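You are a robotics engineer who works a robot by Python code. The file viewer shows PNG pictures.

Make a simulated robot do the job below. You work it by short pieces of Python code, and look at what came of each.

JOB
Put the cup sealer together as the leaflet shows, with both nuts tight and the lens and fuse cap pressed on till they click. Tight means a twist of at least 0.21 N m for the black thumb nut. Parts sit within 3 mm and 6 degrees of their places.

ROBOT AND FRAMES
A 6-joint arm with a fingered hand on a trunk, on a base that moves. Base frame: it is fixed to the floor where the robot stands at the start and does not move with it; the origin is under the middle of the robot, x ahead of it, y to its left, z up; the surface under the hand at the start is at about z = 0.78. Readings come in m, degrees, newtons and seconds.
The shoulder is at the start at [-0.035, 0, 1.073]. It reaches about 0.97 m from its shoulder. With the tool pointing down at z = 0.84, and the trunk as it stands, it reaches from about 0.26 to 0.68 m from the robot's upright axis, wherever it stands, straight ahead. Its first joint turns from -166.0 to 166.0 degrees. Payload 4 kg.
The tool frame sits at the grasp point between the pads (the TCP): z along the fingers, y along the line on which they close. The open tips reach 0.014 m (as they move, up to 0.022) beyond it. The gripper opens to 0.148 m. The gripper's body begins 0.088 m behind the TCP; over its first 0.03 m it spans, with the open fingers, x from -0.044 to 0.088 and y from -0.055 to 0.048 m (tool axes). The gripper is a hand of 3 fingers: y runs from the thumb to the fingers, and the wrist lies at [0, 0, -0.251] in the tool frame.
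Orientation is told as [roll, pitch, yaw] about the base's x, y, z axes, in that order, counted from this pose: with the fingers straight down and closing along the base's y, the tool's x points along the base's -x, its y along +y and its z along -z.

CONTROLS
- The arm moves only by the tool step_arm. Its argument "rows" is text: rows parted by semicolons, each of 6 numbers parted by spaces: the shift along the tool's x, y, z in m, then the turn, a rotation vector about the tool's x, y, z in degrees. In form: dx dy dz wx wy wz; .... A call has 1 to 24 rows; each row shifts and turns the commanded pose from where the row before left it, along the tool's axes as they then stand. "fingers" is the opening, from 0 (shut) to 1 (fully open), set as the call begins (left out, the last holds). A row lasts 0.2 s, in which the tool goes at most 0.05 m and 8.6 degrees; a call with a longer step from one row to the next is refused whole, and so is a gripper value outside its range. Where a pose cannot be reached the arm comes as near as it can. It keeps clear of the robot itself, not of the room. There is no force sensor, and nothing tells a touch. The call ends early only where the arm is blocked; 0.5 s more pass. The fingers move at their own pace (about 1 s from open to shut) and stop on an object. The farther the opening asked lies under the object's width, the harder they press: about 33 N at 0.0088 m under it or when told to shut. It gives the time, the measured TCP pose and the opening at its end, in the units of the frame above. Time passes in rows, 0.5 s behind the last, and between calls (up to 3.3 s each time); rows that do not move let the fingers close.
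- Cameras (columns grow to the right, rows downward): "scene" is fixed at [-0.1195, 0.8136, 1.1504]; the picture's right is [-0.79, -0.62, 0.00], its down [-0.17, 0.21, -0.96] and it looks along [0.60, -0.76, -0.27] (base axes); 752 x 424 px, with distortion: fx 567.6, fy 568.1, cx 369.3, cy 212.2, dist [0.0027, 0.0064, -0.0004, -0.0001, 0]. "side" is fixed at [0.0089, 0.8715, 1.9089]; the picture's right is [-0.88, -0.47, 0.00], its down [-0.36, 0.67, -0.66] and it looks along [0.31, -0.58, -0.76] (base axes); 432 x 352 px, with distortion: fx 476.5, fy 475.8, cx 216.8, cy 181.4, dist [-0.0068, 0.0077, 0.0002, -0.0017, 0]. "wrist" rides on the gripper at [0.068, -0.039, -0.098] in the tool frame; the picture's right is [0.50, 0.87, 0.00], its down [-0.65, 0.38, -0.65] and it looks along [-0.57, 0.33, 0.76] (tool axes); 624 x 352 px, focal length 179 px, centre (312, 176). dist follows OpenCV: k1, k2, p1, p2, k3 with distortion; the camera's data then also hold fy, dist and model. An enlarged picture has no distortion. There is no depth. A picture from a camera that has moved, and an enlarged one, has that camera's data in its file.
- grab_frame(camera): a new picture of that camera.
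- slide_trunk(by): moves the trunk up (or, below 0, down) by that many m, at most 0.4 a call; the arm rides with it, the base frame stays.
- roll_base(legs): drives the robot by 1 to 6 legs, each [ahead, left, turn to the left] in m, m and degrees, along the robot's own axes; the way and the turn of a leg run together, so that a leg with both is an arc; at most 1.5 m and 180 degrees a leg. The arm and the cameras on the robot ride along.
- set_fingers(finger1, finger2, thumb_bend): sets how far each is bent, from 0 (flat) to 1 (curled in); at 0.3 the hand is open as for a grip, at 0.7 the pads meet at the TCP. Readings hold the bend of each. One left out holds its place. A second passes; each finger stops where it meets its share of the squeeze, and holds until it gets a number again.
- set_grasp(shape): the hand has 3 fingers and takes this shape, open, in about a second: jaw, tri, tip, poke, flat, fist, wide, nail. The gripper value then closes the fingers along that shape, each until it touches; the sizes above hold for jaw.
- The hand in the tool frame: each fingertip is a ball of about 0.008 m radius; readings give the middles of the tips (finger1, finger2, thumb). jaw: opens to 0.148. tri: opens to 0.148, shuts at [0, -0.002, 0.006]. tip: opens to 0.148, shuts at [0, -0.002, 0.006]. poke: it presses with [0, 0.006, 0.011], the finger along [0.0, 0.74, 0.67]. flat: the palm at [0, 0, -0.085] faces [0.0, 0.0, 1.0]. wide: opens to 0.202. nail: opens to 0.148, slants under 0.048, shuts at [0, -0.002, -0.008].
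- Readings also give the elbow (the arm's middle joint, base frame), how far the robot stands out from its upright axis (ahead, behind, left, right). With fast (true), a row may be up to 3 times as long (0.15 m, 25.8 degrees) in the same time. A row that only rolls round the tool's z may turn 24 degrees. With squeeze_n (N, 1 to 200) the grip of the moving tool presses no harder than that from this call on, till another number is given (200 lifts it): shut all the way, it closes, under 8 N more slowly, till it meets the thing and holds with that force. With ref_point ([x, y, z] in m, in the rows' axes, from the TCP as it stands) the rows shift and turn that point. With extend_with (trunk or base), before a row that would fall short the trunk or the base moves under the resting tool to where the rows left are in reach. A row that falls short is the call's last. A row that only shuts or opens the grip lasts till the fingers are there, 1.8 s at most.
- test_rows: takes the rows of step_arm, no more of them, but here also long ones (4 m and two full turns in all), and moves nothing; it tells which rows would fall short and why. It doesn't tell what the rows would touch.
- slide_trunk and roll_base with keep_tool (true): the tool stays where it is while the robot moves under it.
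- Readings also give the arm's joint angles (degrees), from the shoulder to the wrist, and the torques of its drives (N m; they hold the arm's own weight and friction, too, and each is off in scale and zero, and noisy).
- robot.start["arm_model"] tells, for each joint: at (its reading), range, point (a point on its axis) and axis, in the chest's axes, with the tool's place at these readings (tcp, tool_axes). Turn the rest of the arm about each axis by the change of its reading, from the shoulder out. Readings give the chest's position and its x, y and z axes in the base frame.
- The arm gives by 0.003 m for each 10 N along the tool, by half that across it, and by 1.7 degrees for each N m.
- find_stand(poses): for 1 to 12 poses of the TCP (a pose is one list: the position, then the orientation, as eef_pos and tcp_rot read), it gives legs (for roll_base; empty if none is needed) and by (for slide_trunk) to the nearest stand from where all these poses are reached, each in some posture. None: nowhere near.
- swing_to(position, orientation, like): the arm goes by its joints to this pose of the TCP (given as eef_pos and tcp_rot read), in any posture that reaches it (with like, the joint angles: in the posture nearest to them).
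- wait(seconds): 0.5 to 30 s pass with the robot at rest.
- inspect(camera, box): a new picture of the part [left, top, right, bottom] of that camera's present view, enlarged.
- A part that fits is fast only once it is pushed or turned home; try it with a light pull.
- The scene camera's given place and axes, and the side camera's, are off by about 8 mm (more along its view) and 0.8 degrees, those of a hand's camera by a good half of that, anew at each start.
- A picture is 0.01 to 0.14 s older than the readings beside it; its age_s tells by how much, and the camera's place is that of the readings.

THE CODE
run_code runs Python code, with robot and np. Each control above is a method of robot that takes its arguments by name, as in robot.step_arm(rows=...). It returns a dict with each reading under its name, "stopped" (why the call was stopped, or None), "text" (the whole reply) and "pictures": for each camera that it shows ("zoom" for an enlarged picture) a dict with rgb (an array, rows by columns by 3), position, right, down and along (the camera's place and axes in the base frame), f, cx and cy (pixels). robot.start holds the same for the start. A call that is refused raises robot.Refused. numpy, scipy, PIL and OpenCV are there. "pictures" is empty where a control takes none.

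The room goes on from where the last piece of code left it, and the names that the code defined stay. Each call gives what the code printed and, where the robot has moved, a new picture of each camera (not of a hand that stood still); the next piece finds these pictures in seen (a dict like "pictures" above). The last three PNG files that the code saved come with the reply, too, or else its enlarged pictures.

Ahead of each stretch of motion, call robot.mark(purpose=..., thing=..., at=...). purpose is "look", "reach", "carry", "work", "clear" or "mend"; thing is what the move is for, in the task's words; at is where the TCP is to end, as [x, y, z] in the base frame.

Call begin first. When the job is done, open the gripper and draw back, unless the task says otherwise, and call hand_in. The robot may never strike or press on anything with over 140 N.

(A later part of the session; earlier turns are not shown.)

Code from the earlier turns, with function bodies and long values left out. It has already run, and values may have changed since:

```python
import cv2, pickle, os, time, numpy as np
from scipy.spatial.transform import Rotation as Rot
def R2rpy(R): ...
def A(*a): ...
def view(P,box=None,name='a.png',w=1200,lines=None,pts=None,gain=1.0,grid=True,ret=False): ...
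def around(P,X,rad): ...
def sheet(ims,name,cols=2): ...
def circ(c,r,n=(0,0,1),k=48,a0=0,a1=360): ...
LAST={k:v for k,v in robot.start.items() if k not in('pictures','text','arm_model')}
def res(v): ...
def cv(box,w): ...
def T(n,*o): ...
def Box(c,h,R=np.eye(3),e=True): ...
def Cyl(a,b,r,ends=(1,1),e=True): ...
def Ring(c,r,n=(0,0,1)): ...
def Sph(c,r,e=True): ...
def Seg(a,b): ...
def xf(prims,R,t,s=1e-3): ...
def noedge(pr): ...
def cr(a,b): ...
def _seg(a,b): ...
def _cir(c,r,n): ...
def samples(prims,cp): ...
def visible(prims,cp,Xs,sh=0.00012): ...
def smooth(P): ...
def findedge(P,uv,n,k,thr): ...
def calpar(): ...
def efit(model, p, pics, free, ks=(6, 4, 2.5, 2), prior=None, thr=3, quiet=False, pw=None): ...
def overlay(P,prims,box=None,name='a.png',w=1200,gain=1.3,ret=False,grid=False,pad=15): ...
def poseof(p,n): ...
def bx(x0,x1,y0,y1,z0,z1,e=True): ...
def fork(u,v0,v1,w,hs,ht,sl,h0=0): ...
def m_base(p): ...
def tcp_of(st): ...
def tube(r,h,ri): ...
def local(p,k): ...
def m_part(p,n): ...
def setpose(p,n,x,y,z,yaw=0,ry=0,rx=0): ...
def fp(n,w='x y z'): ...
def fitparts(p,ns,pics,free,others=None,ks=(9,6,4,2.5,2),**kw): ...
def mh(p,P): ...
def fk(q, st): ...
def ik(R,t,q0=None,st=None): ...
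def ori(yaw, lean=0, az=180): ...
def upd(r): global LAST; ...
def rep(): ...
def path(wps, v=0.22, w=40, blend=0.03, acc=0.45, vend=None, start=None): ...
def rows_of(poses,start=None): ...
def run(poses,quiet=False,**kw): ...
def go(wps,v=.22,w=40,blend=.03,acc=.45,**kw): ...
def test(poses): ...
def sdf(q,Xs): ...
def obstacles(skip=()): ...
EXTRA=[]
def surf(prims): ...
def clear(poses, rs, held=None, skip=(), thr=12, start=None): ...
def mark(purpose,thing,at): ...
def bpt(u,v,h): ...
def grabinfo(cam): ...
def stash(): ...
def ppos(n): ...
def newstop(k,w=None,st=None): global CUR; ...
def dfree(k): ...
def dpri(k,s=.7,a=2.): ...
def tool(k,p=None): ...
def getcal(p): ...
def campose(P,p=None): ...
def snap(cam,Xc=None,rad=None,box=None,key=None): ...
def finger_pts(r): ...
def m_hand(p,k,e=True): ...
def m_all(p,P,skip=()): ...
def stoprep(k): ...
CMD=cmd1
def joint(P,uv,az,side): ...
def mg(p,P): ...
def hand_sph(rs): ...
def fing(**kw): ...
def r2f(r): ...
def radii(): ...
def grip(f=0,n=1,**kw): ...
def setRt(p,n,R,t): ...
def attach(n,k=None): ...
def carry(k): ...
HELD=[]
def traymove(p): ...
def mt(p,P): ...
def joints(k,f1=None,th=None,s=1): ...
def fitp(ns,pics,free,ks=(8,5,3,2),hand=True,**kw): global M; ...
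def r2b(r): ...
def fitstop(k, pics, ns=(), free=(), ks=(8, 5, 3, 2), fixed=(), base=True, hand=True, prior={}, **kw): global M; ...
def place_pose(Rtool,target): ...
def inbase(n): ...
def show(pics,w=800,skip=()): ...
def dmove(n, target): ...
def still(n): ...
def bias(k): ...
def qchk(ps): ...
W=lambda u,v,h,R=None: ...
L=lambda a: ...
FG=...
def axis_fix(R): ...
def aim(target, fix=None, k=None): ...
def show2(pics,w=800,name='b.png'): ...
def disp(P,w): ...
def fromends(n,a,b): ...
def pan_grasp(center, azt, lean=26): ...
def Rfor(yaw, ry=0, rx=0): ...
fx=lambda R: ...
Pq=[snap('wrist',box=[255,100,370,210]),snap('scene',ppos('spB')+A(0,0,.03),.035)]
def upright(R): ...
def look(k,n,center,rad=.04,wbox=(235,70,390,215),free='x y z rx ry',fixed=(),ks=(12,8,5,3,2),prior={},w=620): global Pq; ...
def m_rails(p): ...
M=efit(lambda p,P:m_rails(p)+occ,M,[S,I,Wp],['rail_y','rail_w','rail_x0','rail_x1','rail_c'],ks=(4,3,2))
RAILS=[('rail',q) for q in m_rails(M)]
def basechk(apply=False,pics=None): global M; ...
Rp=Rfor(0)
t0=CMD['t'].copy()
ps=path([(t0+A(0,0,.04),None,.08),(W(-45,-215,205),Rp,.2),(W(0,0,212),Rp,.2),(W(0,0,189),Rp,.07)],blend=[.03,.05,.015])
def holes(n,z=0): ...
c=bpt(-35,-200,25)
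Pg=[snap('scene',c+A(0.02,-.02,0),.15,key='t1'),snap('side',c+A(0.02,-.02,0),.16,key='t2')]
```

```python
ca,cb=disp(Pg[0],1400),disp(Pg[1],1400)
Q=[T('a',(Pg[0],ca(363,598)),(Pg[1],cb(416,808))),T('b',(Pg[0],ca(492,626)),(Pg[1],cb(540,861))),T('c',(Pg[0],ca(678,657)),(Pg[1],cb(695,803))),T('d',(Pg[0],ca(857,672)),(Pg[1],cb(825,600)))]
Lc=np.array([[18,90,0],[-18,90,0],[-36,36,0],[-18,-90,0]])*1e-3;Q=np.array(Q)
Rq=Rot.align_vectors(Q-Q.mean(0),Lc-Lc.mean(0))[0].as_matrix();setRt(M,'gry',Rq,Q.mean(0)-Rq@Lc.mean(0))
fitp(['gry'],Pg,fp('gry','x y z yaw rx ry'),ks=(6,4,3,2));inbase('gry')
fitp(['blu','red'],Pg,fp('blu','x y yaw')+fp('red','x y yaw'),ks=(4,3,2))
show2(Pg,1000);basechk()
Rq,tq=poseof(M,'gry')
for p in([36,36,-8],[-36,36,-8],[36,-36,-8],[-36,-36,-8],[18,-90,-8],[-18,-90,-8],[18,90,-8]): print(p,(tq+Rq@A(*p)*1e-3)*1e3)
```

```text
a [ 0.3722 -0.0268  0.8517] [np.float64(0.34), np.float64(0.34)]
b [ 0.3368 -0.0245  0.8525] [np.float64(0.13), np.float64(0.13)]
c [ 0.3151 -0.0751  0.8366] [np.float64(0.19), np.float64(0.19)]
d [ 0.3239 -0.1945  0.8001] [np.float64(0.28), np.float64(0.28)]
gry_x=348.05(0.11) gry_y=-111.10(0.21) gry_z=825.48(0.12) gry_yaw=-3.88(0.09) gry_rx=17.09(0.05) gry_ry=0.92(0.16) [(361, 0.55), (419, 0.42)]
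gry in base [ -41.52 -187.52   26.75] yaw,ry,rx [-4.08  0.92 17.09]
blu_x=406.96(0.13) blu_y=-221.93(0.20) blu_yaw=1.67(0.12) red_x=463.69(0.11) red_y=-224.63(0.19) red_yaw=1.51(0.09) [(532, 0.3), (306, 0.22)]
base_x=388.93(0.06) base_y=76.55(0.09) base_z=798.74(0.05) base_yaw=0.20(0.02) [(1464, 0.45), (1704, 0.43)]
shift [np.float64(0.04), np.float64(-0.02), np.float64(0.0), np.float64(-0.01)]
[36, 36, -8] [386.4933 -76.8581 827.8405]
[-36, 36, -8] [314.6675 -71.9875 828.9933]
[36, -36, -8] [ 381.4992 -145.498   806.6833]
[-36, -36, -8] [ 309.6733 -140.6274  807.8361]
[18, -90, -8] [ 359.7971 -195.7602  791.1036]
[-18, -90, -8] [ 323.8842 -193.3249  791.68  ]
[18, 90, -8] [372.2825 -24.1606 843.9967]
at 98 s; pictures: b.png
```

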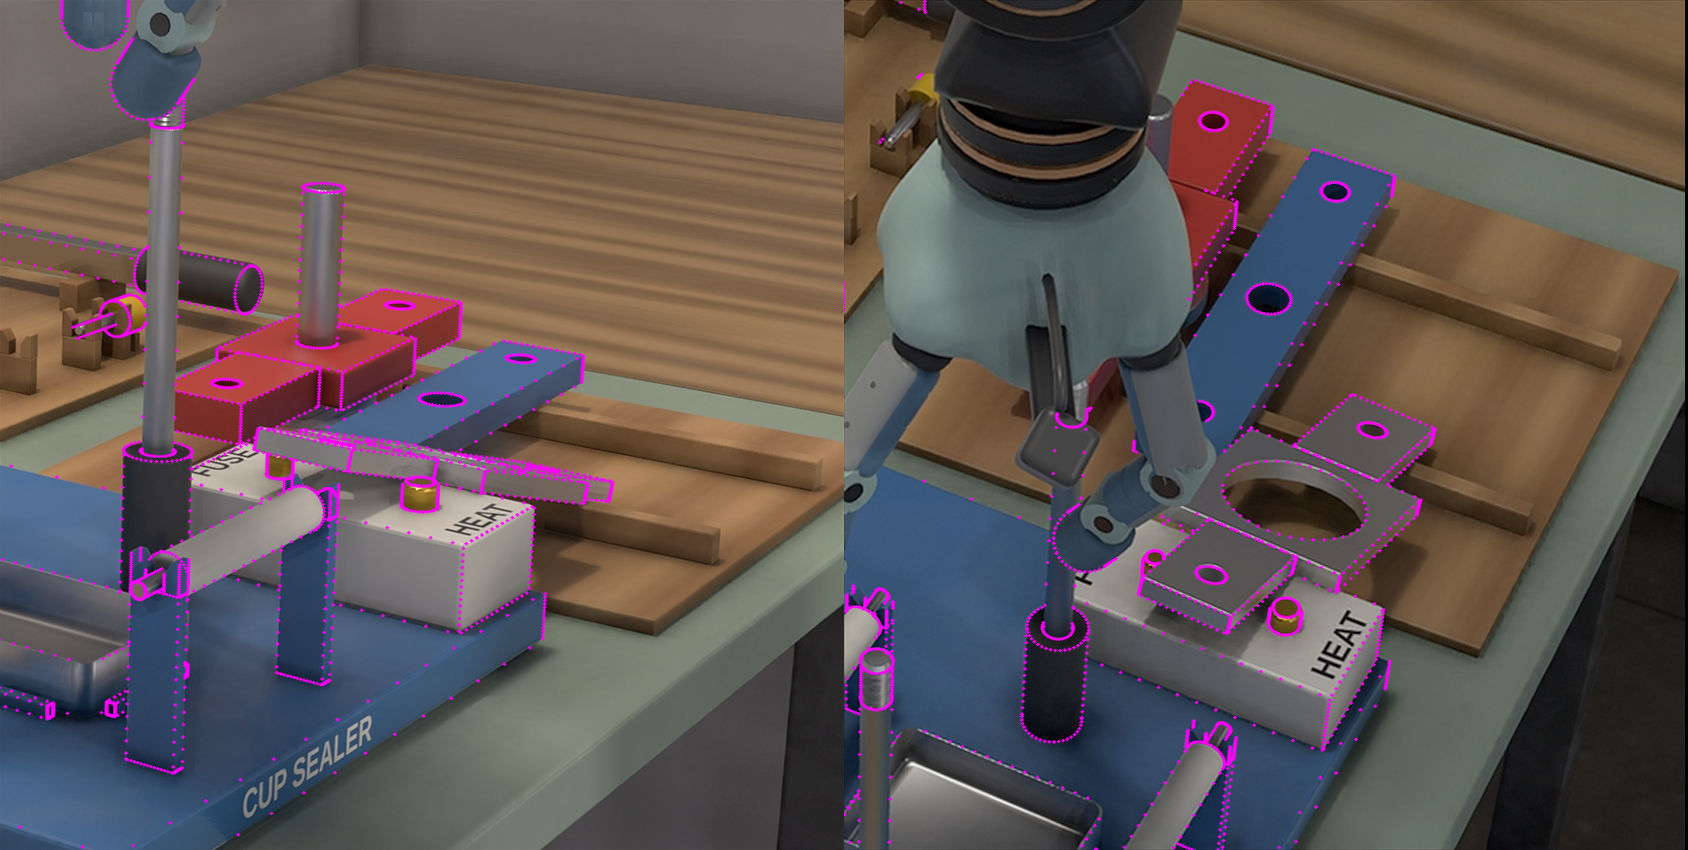

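```python
EXTRA[:]=RAILS
def plate_grasp(n,half,depth,lean,rp=19,gap=3,dv=0):
    Rq,tq=poseof(M,n);Rl=ori(-30,lean,0)
    pm=rp*.5*A(.866,-.5,0)+[0,0,6]           # middle of thumb and finger 1
    return tq+Rq@(A(-half-8.6-gap,dv,-depth)-Rl@pm)*1e-3,Rq@Rl
tg,Rg=plate_grasp('gry',36,5,5,dv=-1)
Rq,tq=poseof(M,'gry')
for r2 in(88,78): print(((tg+Rg@A(-.866*r2,.5*r2,6)*1e-3-tq)@Rq*1e3).round(1))
t0=CMD['t'].copy()
ps=path([(t0+A(-.005,-.02,.025),None,.12),(bpt(-40,-130,215),ori(-65)),(tg-Rg@A(0,0,.11),Rg),(tg-Rg@A(0,0,.04),Rg,.12)],blend=.04)
clear(ps,(19,88,19),thr=25);clear(ps[:4],(70,80,20),thr=25);qchk(ps)
clear(path([(tg,Rg)],start=ps[-1]),(19,88,19),start=ps[-1]);print(ik(Rg,tg))
```

```text
[ 49.5  -1.  -13.5]
[ 39.6  -1.  -12.6]
rows 14 near: ['gry/pad150 22.8 @14.0', 'base41/pad150 23.7 @0.5']
rows 4 near: ['base1/pad30 16.8 @0.5', 'base41/pad150 19.2 @0.5']
q min [ -11.  -10.    0.  105.   -3.   60. -101.    0.] max [ 33.   7.   0. 118.  21.  70.  12.   0.] max step [ 6.  3.  0.  2.  5.  4. 15.  0.]
rows 3 near: ['gry/pad150 2.0 @3.0', 'base87/pad30 4.0 @3.0', 'blu/pad150 10.5 @2.5']
(array([  28.5324,   10.0965,   -0.    ,  121.2105,   23.2491,   53.5762, -101.8044]), np.float64(5.2935925216442184e-05))
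at 98 s; pictures: none, as the robot has not moved
```

```python
tg,Rg=plate_grasp('gry',36,4.5,6.5,rp=21,dv=-1.5)
ps=path([(t0+A(-.005,-.02,.025),None,.12),(bpt(-40,-130,215),ori(-65)),(tg-Rg@A(0,0,.11),Rg),(tg-Rg@A(0,0,.04),Rg,.12)],blend=.04)
clear(path([(tg,Rg)],start=ps[-1]),(21,90,21),start=ps[-1])
mark('mend','grey plate',tg)
run(ps,squeeze_n=40,quiet=True)
fing(finger1=r2b(21),finger2=r2b(90),thumb_bend=r2b(21));print(radii())
look('31','gry',ppos('gry')+A(0,0,.01),.09,wbox=(170,40,460,235),free='x y z yaw rx ry',fixed=['blu','red'],ks=(10,6,3,2))
```

```text
rows 3 near: ['gry/pad270 2.0 @2.5', 'base87/pad30 3.3 @3.0', 'blu/pad150 9.6 @2.5']
t=102.2 tcp [ 316.  -120.3  863.1] err [ 0.13  1.84 -0.7 ] [-0.17  0.06  0.19] gap 0.0236 bend [0.62, 0.25, 0.63] stopped None
  tips [[20.0, 10.6, 7.1], [-75.5, 44.0, 2.7], [-0.8, -22.5, 5.5]] q [29.5, 8.2, 0.0, 116.3, 20.0, 61.4, -99.0] tau [2.86, -14.85, 0.35, -4.28, 0.23, 0.3, -0.03] trunk [-0.125, 0.192]
[22.6, 87.4, 22.5]
d0@31=0.02(0.10) d1@31=-0.77(0.14) d2@31=-0.26(0.15) d3@31=-2.08(1.08) d4@31=0.52(1.20) d5@31=-0.23(0.75) gry_x=348.00(0.09) gry_y=-111.13(0.12) gry_z=825.46(0.08) gry_yaw=-3.92(0.09) gry_rx=17.11(0.05) gry_ry=0.92(0.16) [(635, 0.7), (486, 0.61), (456, 0.43)]
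31 true-cmd [-0.07  0.1  -0.93] [-0.24  0.19  0.15] | -eef [-0.19 -1.74 -0.23] [-0.08  0.14 -0.04] | -cam [ 0.24  0.2  -0.3 ] [-0.16 -0.08  0.01]
gry in base [ -41.57 -187.55   26.72] yaw,ry,rx [-4.13  0.92 17.11]
at 102 s; pictures: scene, wrist, side, a.png
```

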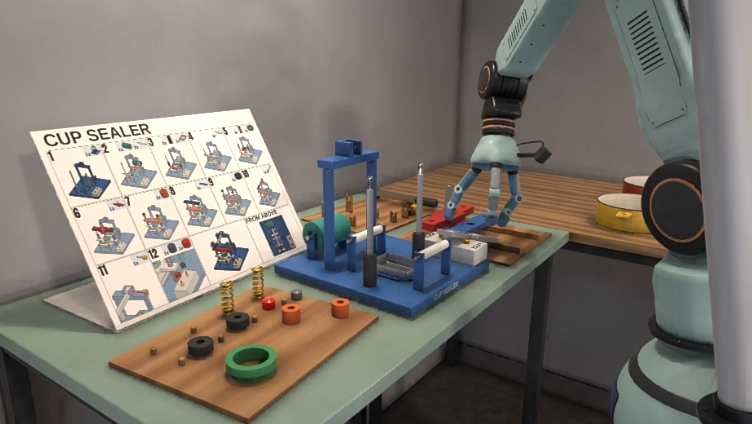

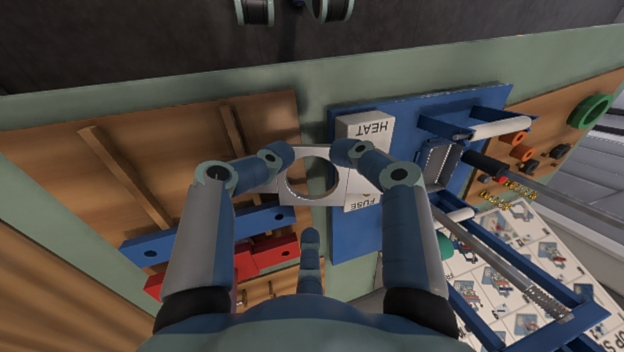

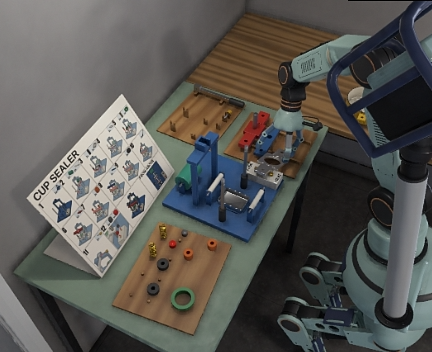

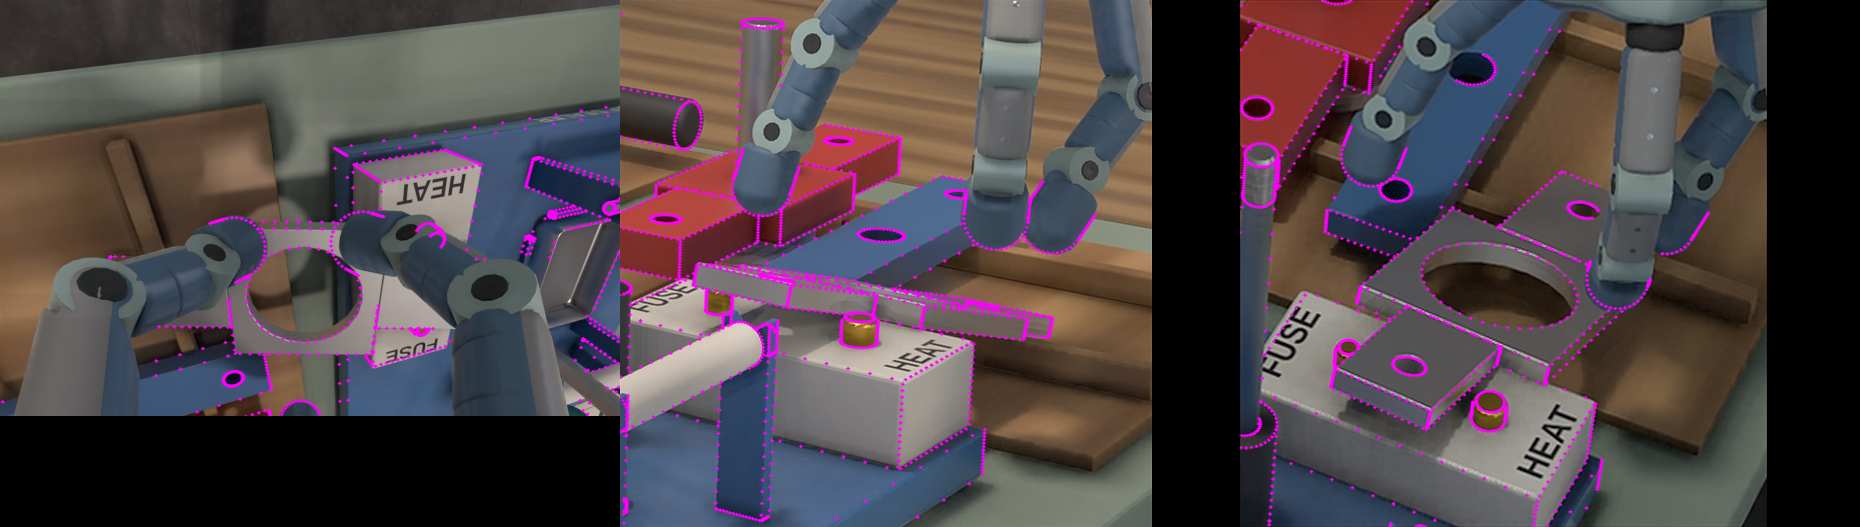

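```python
import os
rep(); print(radii(), CMD['t']*1e3, R2rpy(CMD['R']))
print({k:round(M[k],2) for k in M if k.startswith(('gry','red','blu','ring','spr','nut','sl_'))})
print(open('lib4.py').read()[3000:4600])
tg,Rg=plate_grasp('gry',36,4.5,6.5,rp=21,dv=-1.5);print(tg*1e3,R2rpy(Rg))
Pq=[snap('wrist',box=[160,30,470,300]),snap('scene',ppos('gry'),.11),snap('side',ppos('gry'),.11)]
show(Pq)
```

```text
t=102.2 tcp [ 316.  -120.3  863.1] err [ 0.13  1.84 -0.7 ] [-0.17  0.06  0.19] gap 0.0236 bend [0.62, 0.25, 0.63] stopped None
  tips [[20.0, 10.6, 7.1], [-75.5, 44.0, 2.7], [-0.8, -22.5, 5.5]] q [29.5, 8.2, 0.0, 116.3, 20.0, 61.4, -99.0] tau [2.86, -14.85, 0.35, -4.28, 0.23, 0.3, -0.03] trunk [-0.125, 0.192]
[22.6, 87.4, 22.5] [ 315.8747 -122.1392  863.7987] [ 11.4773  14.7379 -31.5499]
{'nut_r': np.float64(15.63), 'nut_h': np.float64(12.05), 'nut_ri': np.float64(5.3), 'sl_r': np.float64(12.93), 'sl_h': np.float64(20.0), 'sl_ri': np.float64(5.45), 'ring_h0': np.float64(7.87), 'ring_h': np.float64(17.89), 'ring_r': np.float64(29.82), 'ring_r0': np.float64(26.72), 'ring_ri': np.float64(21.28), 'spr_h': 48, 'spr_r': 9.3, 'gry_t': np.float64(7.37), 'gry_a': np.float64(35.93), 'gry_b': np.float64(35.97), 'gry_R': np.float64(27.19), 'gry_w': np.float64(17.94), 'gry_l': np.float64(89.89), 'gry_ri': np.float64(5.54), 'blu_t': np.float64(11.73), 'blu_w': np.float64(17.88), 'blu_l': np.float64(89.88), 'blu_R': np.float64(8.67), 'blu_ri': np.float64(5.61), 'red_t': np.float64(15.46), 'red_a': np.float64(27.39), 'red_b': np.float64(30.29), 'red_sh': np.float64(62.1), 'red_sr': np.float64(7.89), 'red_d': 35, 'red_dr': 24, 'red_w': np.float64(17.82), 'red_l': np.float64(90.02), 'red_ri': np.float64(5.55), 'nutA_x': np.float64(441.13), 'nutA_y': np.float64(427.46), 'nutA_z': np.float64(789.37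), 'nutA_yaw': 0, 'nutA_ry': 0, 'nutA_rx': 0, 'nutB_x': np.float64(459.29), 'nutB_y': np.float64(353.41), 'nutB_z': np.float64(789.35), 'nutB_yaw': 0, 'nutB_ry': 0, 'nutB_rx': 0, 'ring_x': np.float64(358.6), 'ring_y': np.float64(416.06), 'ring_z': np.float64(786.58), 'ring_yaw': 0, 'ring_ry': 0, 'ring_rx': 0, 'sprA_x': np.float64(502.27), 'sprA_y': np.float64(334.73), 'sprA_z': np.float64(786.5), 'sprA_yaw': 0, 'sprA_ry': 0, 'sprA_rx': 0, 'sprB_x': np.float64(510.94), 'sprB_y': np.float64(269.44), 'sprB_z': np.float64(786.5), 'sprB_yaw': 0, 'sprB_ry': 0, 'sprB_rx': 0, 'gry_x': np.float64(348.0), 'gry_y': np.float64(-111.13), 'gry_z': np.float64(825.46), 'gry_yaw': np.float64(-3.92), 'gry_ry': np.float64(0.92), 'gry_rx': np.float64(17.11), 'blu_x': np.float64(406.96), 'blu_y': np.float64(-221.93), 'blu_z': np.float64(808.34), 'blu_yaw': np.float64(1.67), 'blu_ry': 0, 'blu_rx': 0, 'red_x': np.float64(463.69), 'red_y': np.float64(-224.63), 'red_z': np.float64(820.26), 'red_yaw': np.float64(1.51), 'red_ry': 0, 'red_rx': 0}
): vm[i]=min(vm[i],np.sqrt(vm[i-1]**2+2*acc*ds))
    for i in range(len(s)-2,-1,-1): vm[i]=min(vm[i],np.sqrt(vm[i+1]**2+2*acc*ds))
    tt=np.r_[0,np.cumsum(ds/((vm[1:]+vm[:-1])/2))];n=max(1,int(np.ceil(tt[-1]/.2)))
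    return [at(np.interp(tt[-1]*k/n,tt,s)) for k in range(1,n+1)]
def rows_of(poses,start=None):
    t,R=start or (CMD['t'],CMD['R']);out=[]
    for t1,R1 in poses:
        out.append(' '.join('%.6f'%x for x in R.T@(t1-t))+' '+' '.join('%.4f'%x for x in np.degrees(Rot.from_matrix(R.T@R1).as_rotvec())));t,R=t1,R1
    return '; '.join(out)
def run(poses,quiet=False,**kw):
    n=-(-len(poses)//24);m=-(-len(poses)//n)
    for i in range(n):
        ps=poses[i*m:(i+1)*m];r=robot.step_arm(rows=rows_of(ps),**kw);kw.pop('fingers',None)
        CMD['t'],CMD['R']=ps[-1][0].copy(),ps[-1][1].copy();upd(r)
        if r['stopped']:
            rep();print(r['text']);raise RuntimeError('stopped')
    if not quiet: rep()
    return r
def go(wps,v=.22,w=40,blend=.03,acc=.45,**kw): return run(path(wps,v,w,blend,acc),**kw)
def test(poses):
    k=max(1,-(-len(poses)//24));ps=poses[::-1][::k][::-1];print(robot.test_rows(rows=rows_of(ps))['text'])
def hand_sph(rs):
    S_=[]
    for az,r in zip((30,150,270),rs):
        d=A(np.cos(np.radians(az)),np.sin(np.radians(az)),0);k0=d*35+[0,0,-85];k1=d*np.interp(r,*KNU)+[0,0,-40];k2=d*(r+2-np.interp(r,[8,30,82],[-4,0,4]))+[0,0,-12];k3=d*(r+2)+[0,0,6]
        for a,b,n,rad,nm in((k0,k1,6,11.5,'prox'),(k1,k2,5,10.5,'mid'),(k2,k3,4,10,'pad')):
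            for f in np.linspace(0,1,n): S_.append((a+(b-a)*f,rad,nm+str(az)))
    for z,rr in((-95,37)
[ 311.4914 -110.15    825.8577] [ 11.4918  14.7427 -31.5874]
at 102 s; pictures: a.png, b.png
```

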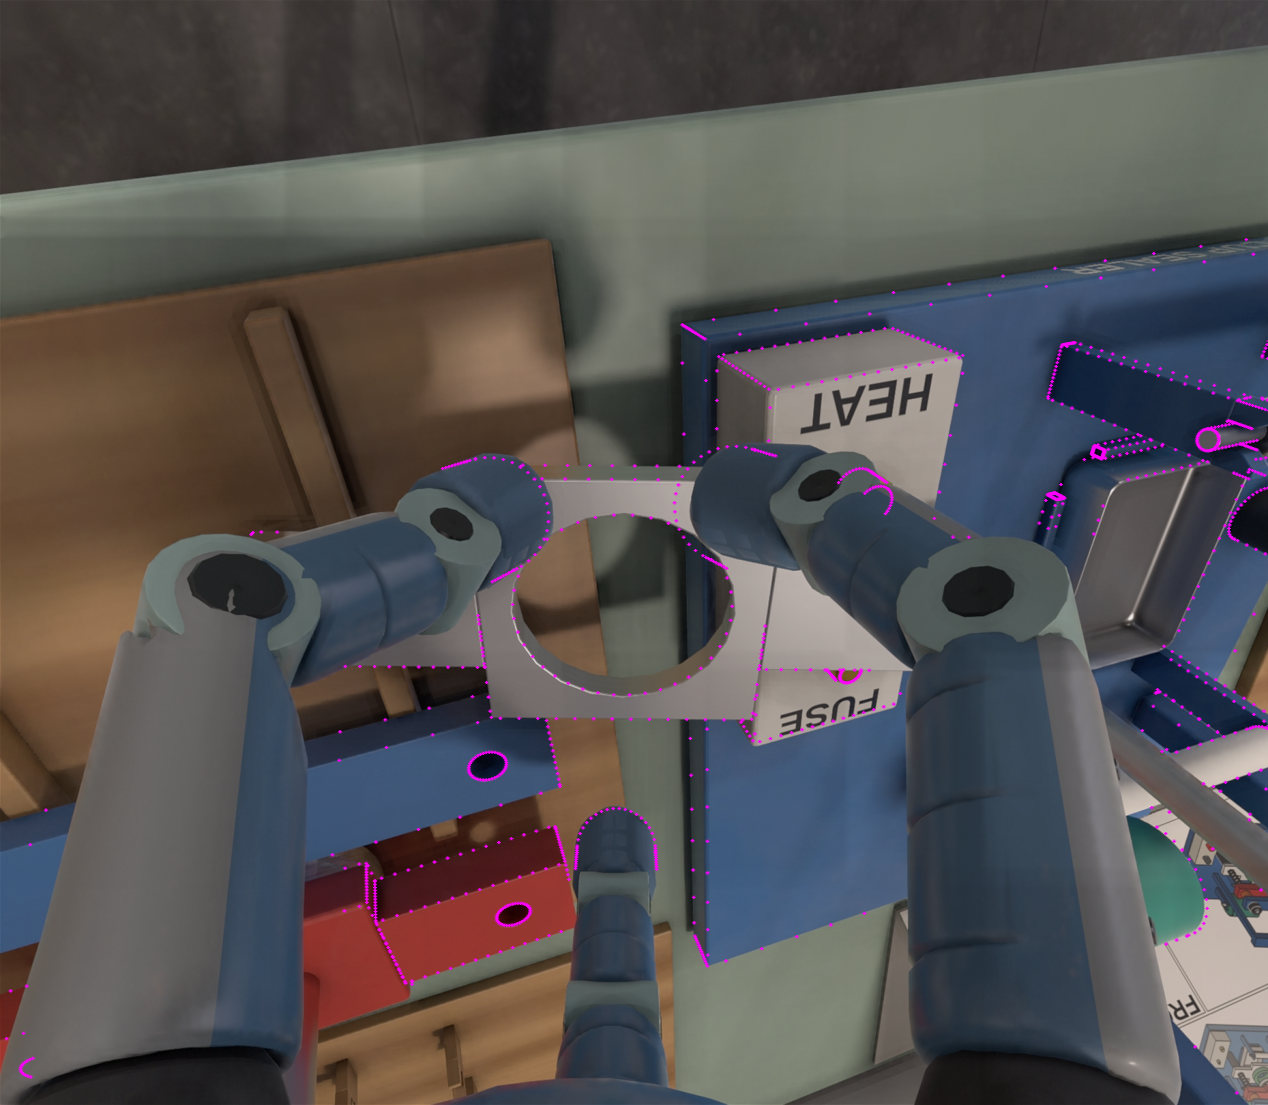

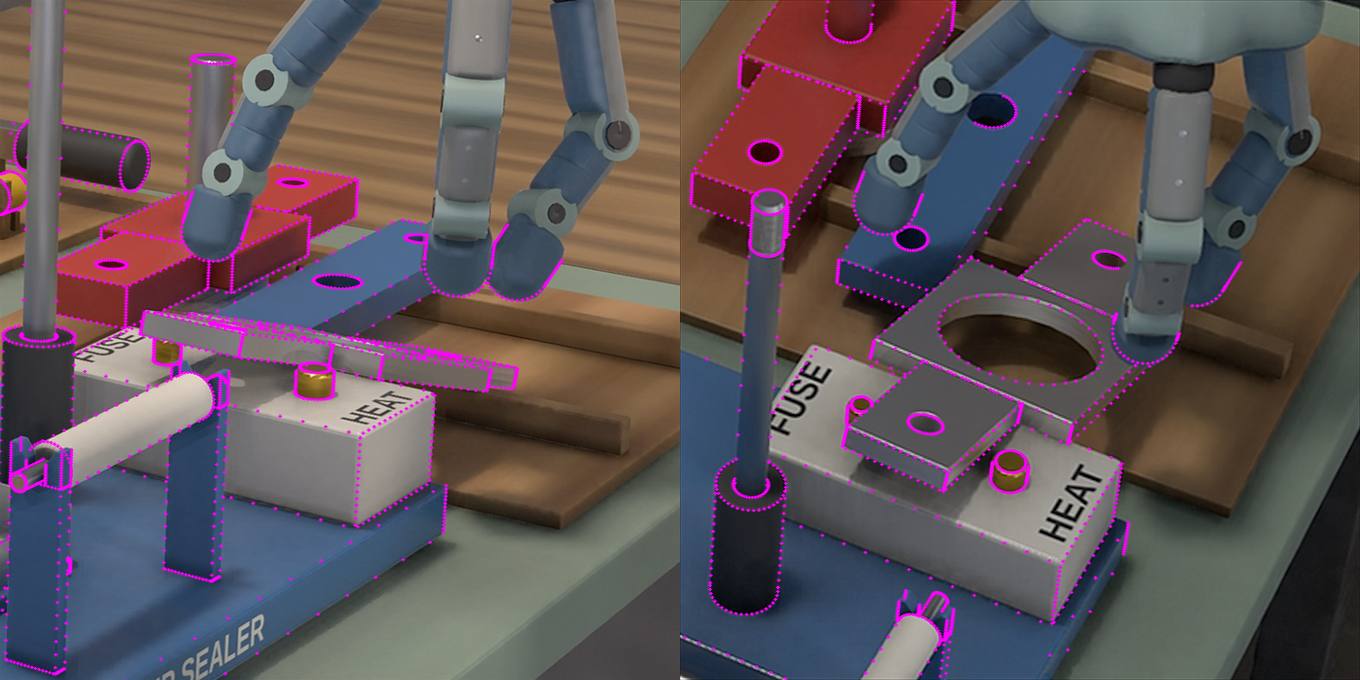

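```python
ps=path([(tg-bias('31'),Rg)],v=.06)
clear([(t+bias('31'),R) for t,R in ps],[22.6,87.4,22.5],thr=8)
clear([(tg,Rg)],[22.6,78,22.5],thr=8,start=(tg,Rg))
def tipsin(n,R,t,tips=None):
    Rq,tq=poseof(M,n)
    for x in (tips if tips is not None else LAST['fingertips']): print('  tip in',n,(Rq.T@(t+R@np.array(x)-tq)*1e3).round(1))
tipsin('gry',Rg,tg)
print(FG)
```

```text
rows 4 near: ['gry/pad150 1.8 @4.0', 'base87/pad30 2.2 @4.0']
rows 1 near: ['gry/pad150 -5.1 @0.5', 'base87/pad30 2.2 @0.5']
  tip in gry [-49.2  17.7  -5.4]
  tip in gry [ 50.   -1.1 -12.3]
  tip in gry [-47.6 -21.4  -4. ]
[[  8.   45.  -38.   24.  -11. ]
 [ 18.   51.  -40.   31.  -12.5]
 [ 30.   57.  -43.   41.  -14. ]
 [ 40.   62.  -44.4  48.  -15. ]
 [ 61.   66.  -47.   64.  -17. ]
 [ 82.   66.  -47.   77.  -17.3]
 [110.   72.  -54.   95.  -28. ]]
at 102 s; pictures: none, as the robot has not moved
```

```python
mark('mend','grey plate',tg)
go([(tg-bias('31'),Rg)],v=.07)
newstop('32')
Pq=[snap('wrist',box=[200,60,430,260]),snap('scene',ppos('gry'),.08),snap('side',ppos('gry'),.08)]
fitstop('32',Pq,['gry'],fp('gry','x y z yaw rx ry'),ks=(6,4,3,2))
tipsin('gry',*tool('32'))
show(Pq)
```

```text
t=103.4 tcp [ 310.5 -109.5  826.5] err [-1.06  0.75 -0.29] [-0.13  0.15  0.24] gap 0.0221 bend [0.63, 0.25, 0.63] stopped None
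  tips [[19.2, 10.3, 5.5], [-75.5, 44.0, 2.7], [-0.8, -22.5, 5.5]] q [27.8, 10.9, 0.0, 119.8, 21.7, 55.1, -100.1] tau [2.82, -15.76, 0.48, -3.48, 0.3, 0.24, -0.05] trunk [-0.125, 0.192]
d0@32=0.80(0.11) d1@32=-0.88(0.16) d2@32=-0.39(0.15) d3@32=-0.36(1.73) d4@32=-0.41(1.65) d5@32=-0.01(1.34) gry_x=347.99(0.12) gry_y=-110.98(0.14) gry_z=825.56(0.10) gry_yaw=-3.91(0.11) gry_rx=17.12(0.07) gry_ry=0.94(0.17) [(303, 0.96), (330, 0.67), (437, 0.48)]
32 true-cmd [-0.51 -0.37 -1.16] [-0.15  0.2   0.22] | -eef [ 0.55 -1.12 -0.88] [-0.02  0.05 -0.02] | -cam [ 1.05 -0.65  0.1 ] [-0.02 -0.1   0.01]
  tip in gry [-49.   16.2  -4.1]
  tip in gry [ 49.6  -1.7 -12.8]
  tip in gry [-47.9 -22.2  -4. ]
at 103 s; pictures: scene, wrist, side, a.png, b.png
```

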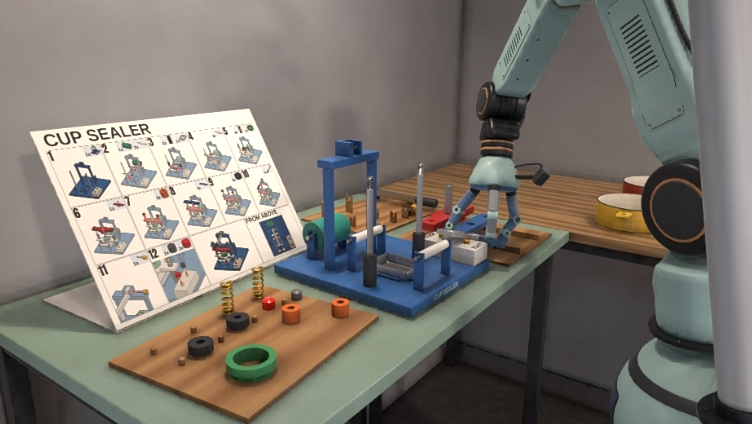

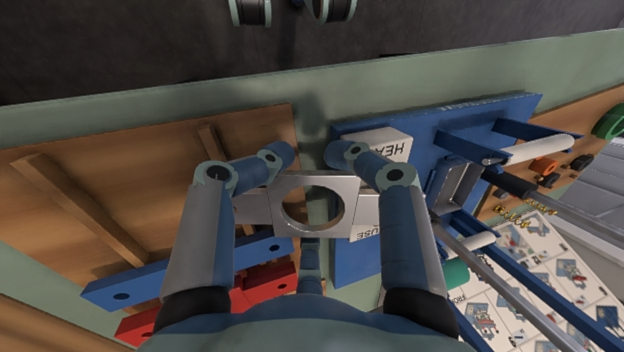

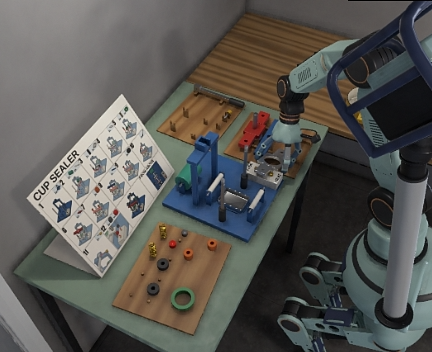

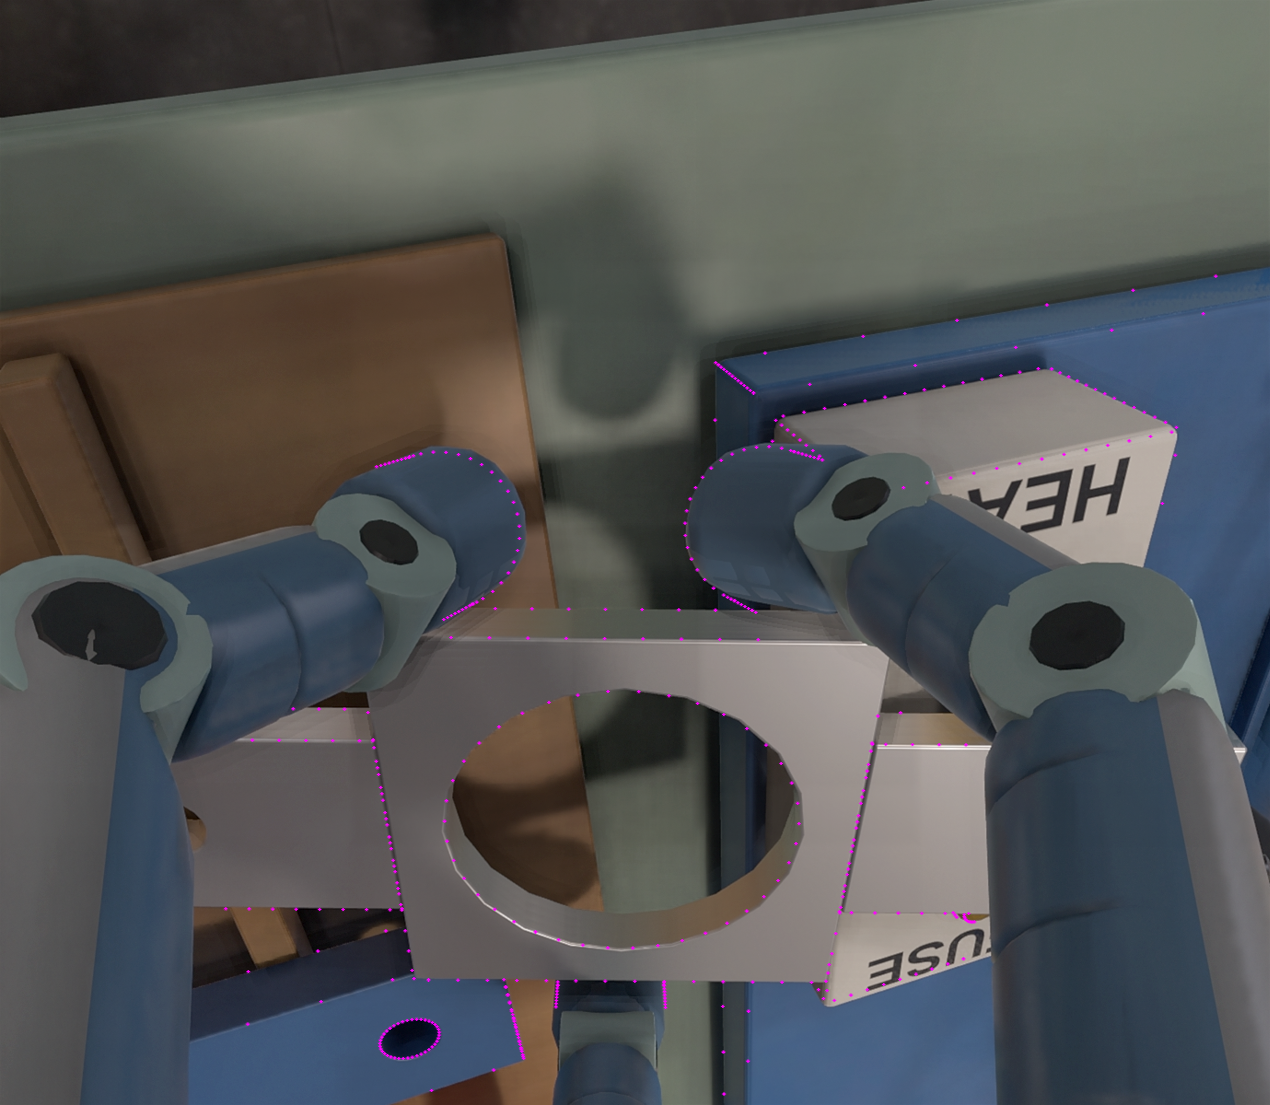

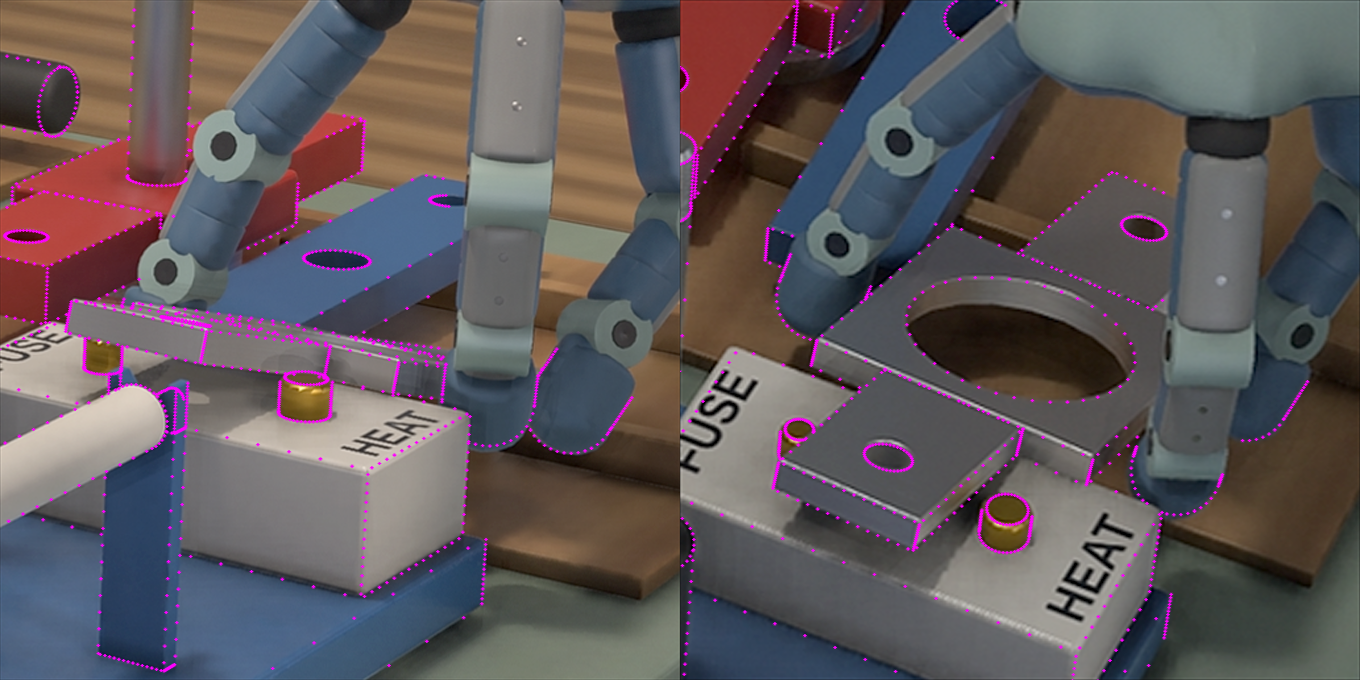

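```python
fing(finger2=r2b(61))
print(radii())
newstop('33')
Pq=[snap('wrist',box=[200,60,430,260]),snap('scene',ppos('gry'),.08),snap('side',ppos('gry'),.08)]
fitstop('33',Pq,['gry'],fp('gry','x y z yaw rx ry'),ks=(25,16,10,6,4,3,2))
tipsin('gry',*tool('33'))
show(Pq)
```

```text
t=104.7 tcp [ 310.6 -109.6  826.5] err [-0.96  0.65 -0.29] [-0.16  0.28  0.16] gap 0.0221 bend [0.63, 0.37, 0.63] stopped None
  tips [[20.0, 9.3, 6.8], [-59.7, 35.3, 5.3], [-0.8, -22.5, 5.5]] q [27.8, 10.9, 0.0, 119.8, 21.6, 55.1, -100.1] tau [2.64, -15.25, 0.42, -3.59, 0.22, 0.32, -0.07] trunk [-0.125, 0.192]
[22.1, 69.4, 22.5]
d0@33=0.79(0.13) d1@33=-0.94(0.16) d2@33=-0.32(0.15) d3@33=-0.09(1.74) d4@33=0.31(1.66) d5@33=-0.24(1.46) gry_x=341.24(0.14) gry_y=-115.63(0.14) gry_z=825.51(0.12) gry_yaw=-3.16(0.12) gry_rx=17.83(0.08) gry_ry=-0.80(0.19) [(279, 0.91), (285, 0.58), (352, 0.53)]
33 true-cmd [-0.38 -0.56 -1.06] [-0.15  0.32  0.15] | -eef [ 0.58 -1.2  -0.78] [ 0.    0.04 -0.01] | -cam [ 1.   -0.67  0.13] [-0.02  0.   -0.02]
  tip in gry [-43.4  21.4  -5.6]
  tip in gry [ 37.6   2.3 -15.5]
  tip in gry [-41.9 -16.5  -4. ]
at 105 s; pictures: scene, wrist, side, a.png, b.png
```

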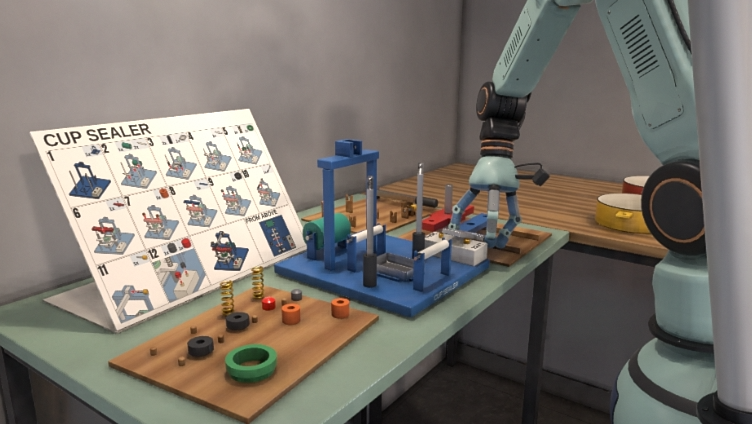

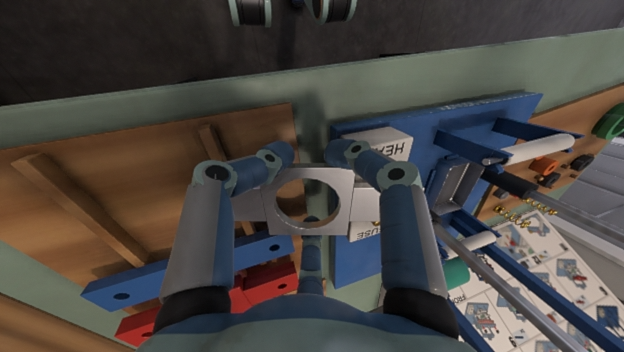

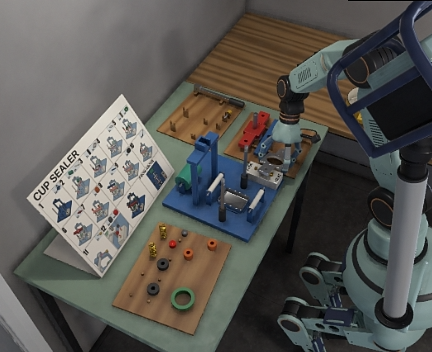

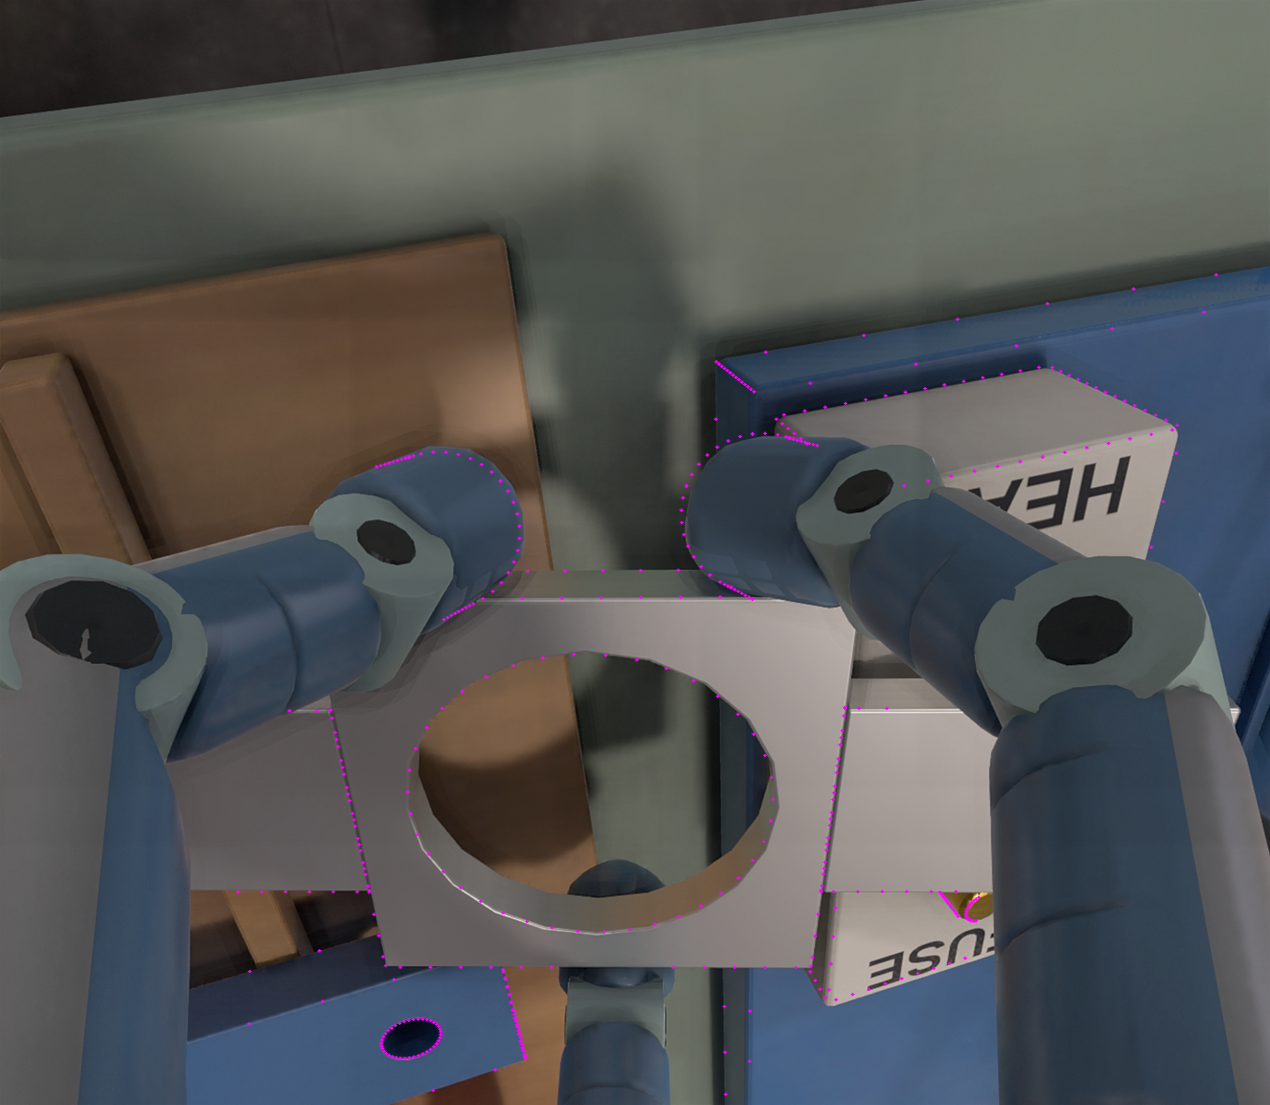

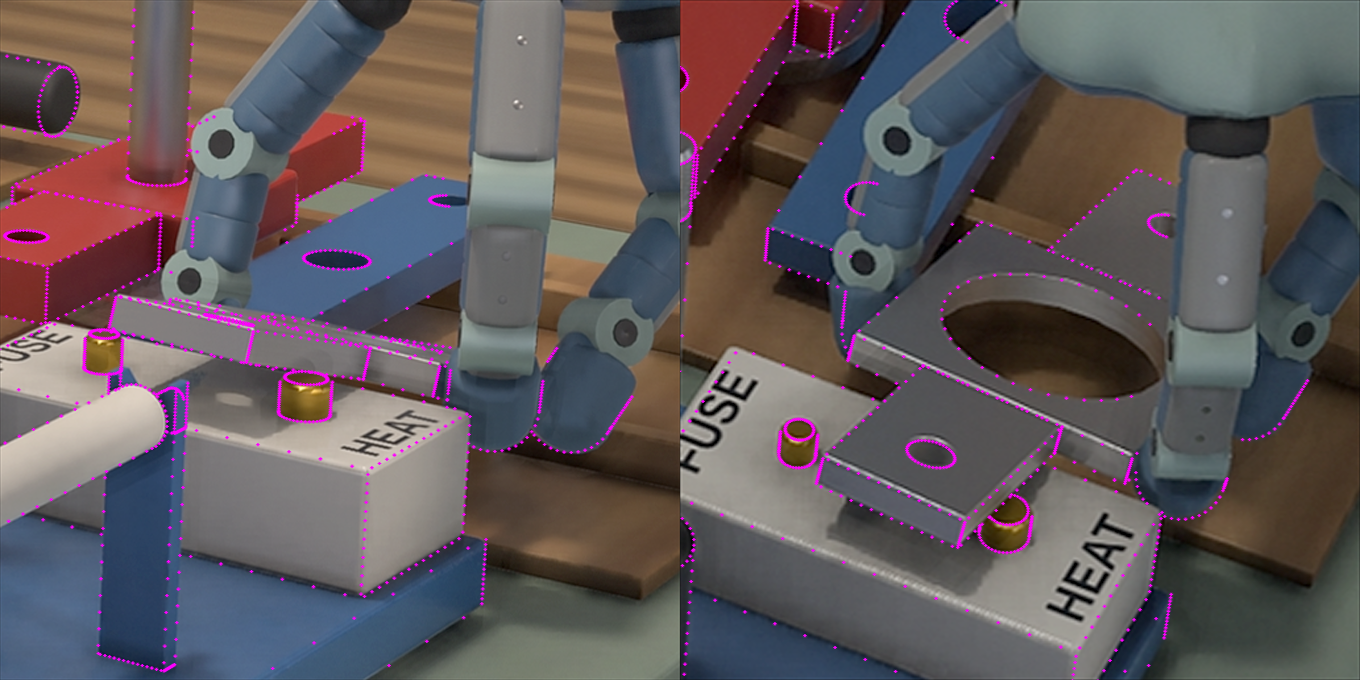

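```python
BIAS=bias('33');attach('gry','33');print(HELD[2]*1e3)
Rp=Rfor(0);print(R2rpy(Rp))
p0=ppos('gry')
w1=CMD['t']+A(0,0,.016); w2=place_pose(Rp,p0+A(0,0,.05))
ps=path([(w1,None,.06),(w2,Rp,.1)],w=25,blend=.01)
clear([(t+BIAS,R) for t,R in ps],radii(),HELD,thr=10);qchk(ps)
```

```text
[-27.2508  12.7459  -4.6575]
[ -4.935    6.6621 -31.3214]
rows 10 near: ['base87/pad30 3.5 @0.5', 'rail/HELD 5.6 @0.5', 'base87/HELD 6.8 @0.5', 'base88/HELD 6.9 @0.5']
q min [  18.    1.   -0.  119.    0.   55. -100.    0.] max [ 28.  10.   0. 120.  22.  57. -77.   0.] max step [1. 1. 0. 0. 3. 1. 3. 0.]
at 105 s; pictures: none, as the robot has not moved
```

```python
mark('mend','grey plate',w2)
run(ps)
print(radii())
look('34','gry',p0+A(0,0,.05),rad=.1,wbox=(200,60,430,260),free='x y z yaw rx ry',ks=(25,16,10,6,4,3,2))
tipsin('gry',*tool('34'));show(Pq)
```

```text
t=107.0 tcp [ 310.6 -110.1  876.8] err [-0.74  1.88  0.59] [0.02 0.15 0.23] gap 0.0221 bend [0.63, 0.37, 0.63] stopped None
  tips [[19.1, 9.7, 5.5], [-58.9, 35.2, 5.3], [-0.3, -20.5, 5.7]] q [17.2, 1.2, 0.0, 120.4, 0.3, 54.7, -76.5] tau [2.24, -13.27, 0.16, -5.11, 0.04, 0.22, -0.03] trunk [-0.125, 0.192]
[21.4, 68.6, 20.5]
d0@34=0.05(0.13) d1@34=0.07(0.17) d2@34=-0.72(0.18) d3@34=0.82(1.67) d4@34=-0.16(1.62) d5@34=-0.69(1.46) gry_x=340.46(0.14) gry_y=-113.29(0.15) gry_z=876.62(0.12) gry_yaw=0.07(0.12) gry_rx=-0.16(0.10) gry_ry=-0.70(0.19) [(223, 0.55), (306, 0.51), (289, 0.24)]
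34 true-cmd [-0.84  1.66 -0.48] [0.02 0.12 0.23] | -eef [-0.1  -0.22 -1.07] [ 0.   -0.03  0.  ] | -cam [ 0.19  0.37 -0.37] [ 0.09  0.01 -0.08]
in hand [-26.8954  12.5237  -5.2009]
gry in base [ -49.11 -189.69   77.88] yaw,ry,rx [-0.14 -0.7  -0.16]
  tip in gry [-42.1  21.1  -4.3]
  tip in gry [ 37.    2.9 -16.6]
  tip in gry [-41.  -14.8  -4.3]
at 107 s; pictures: scene, wrist, side, a.png, b.png
```

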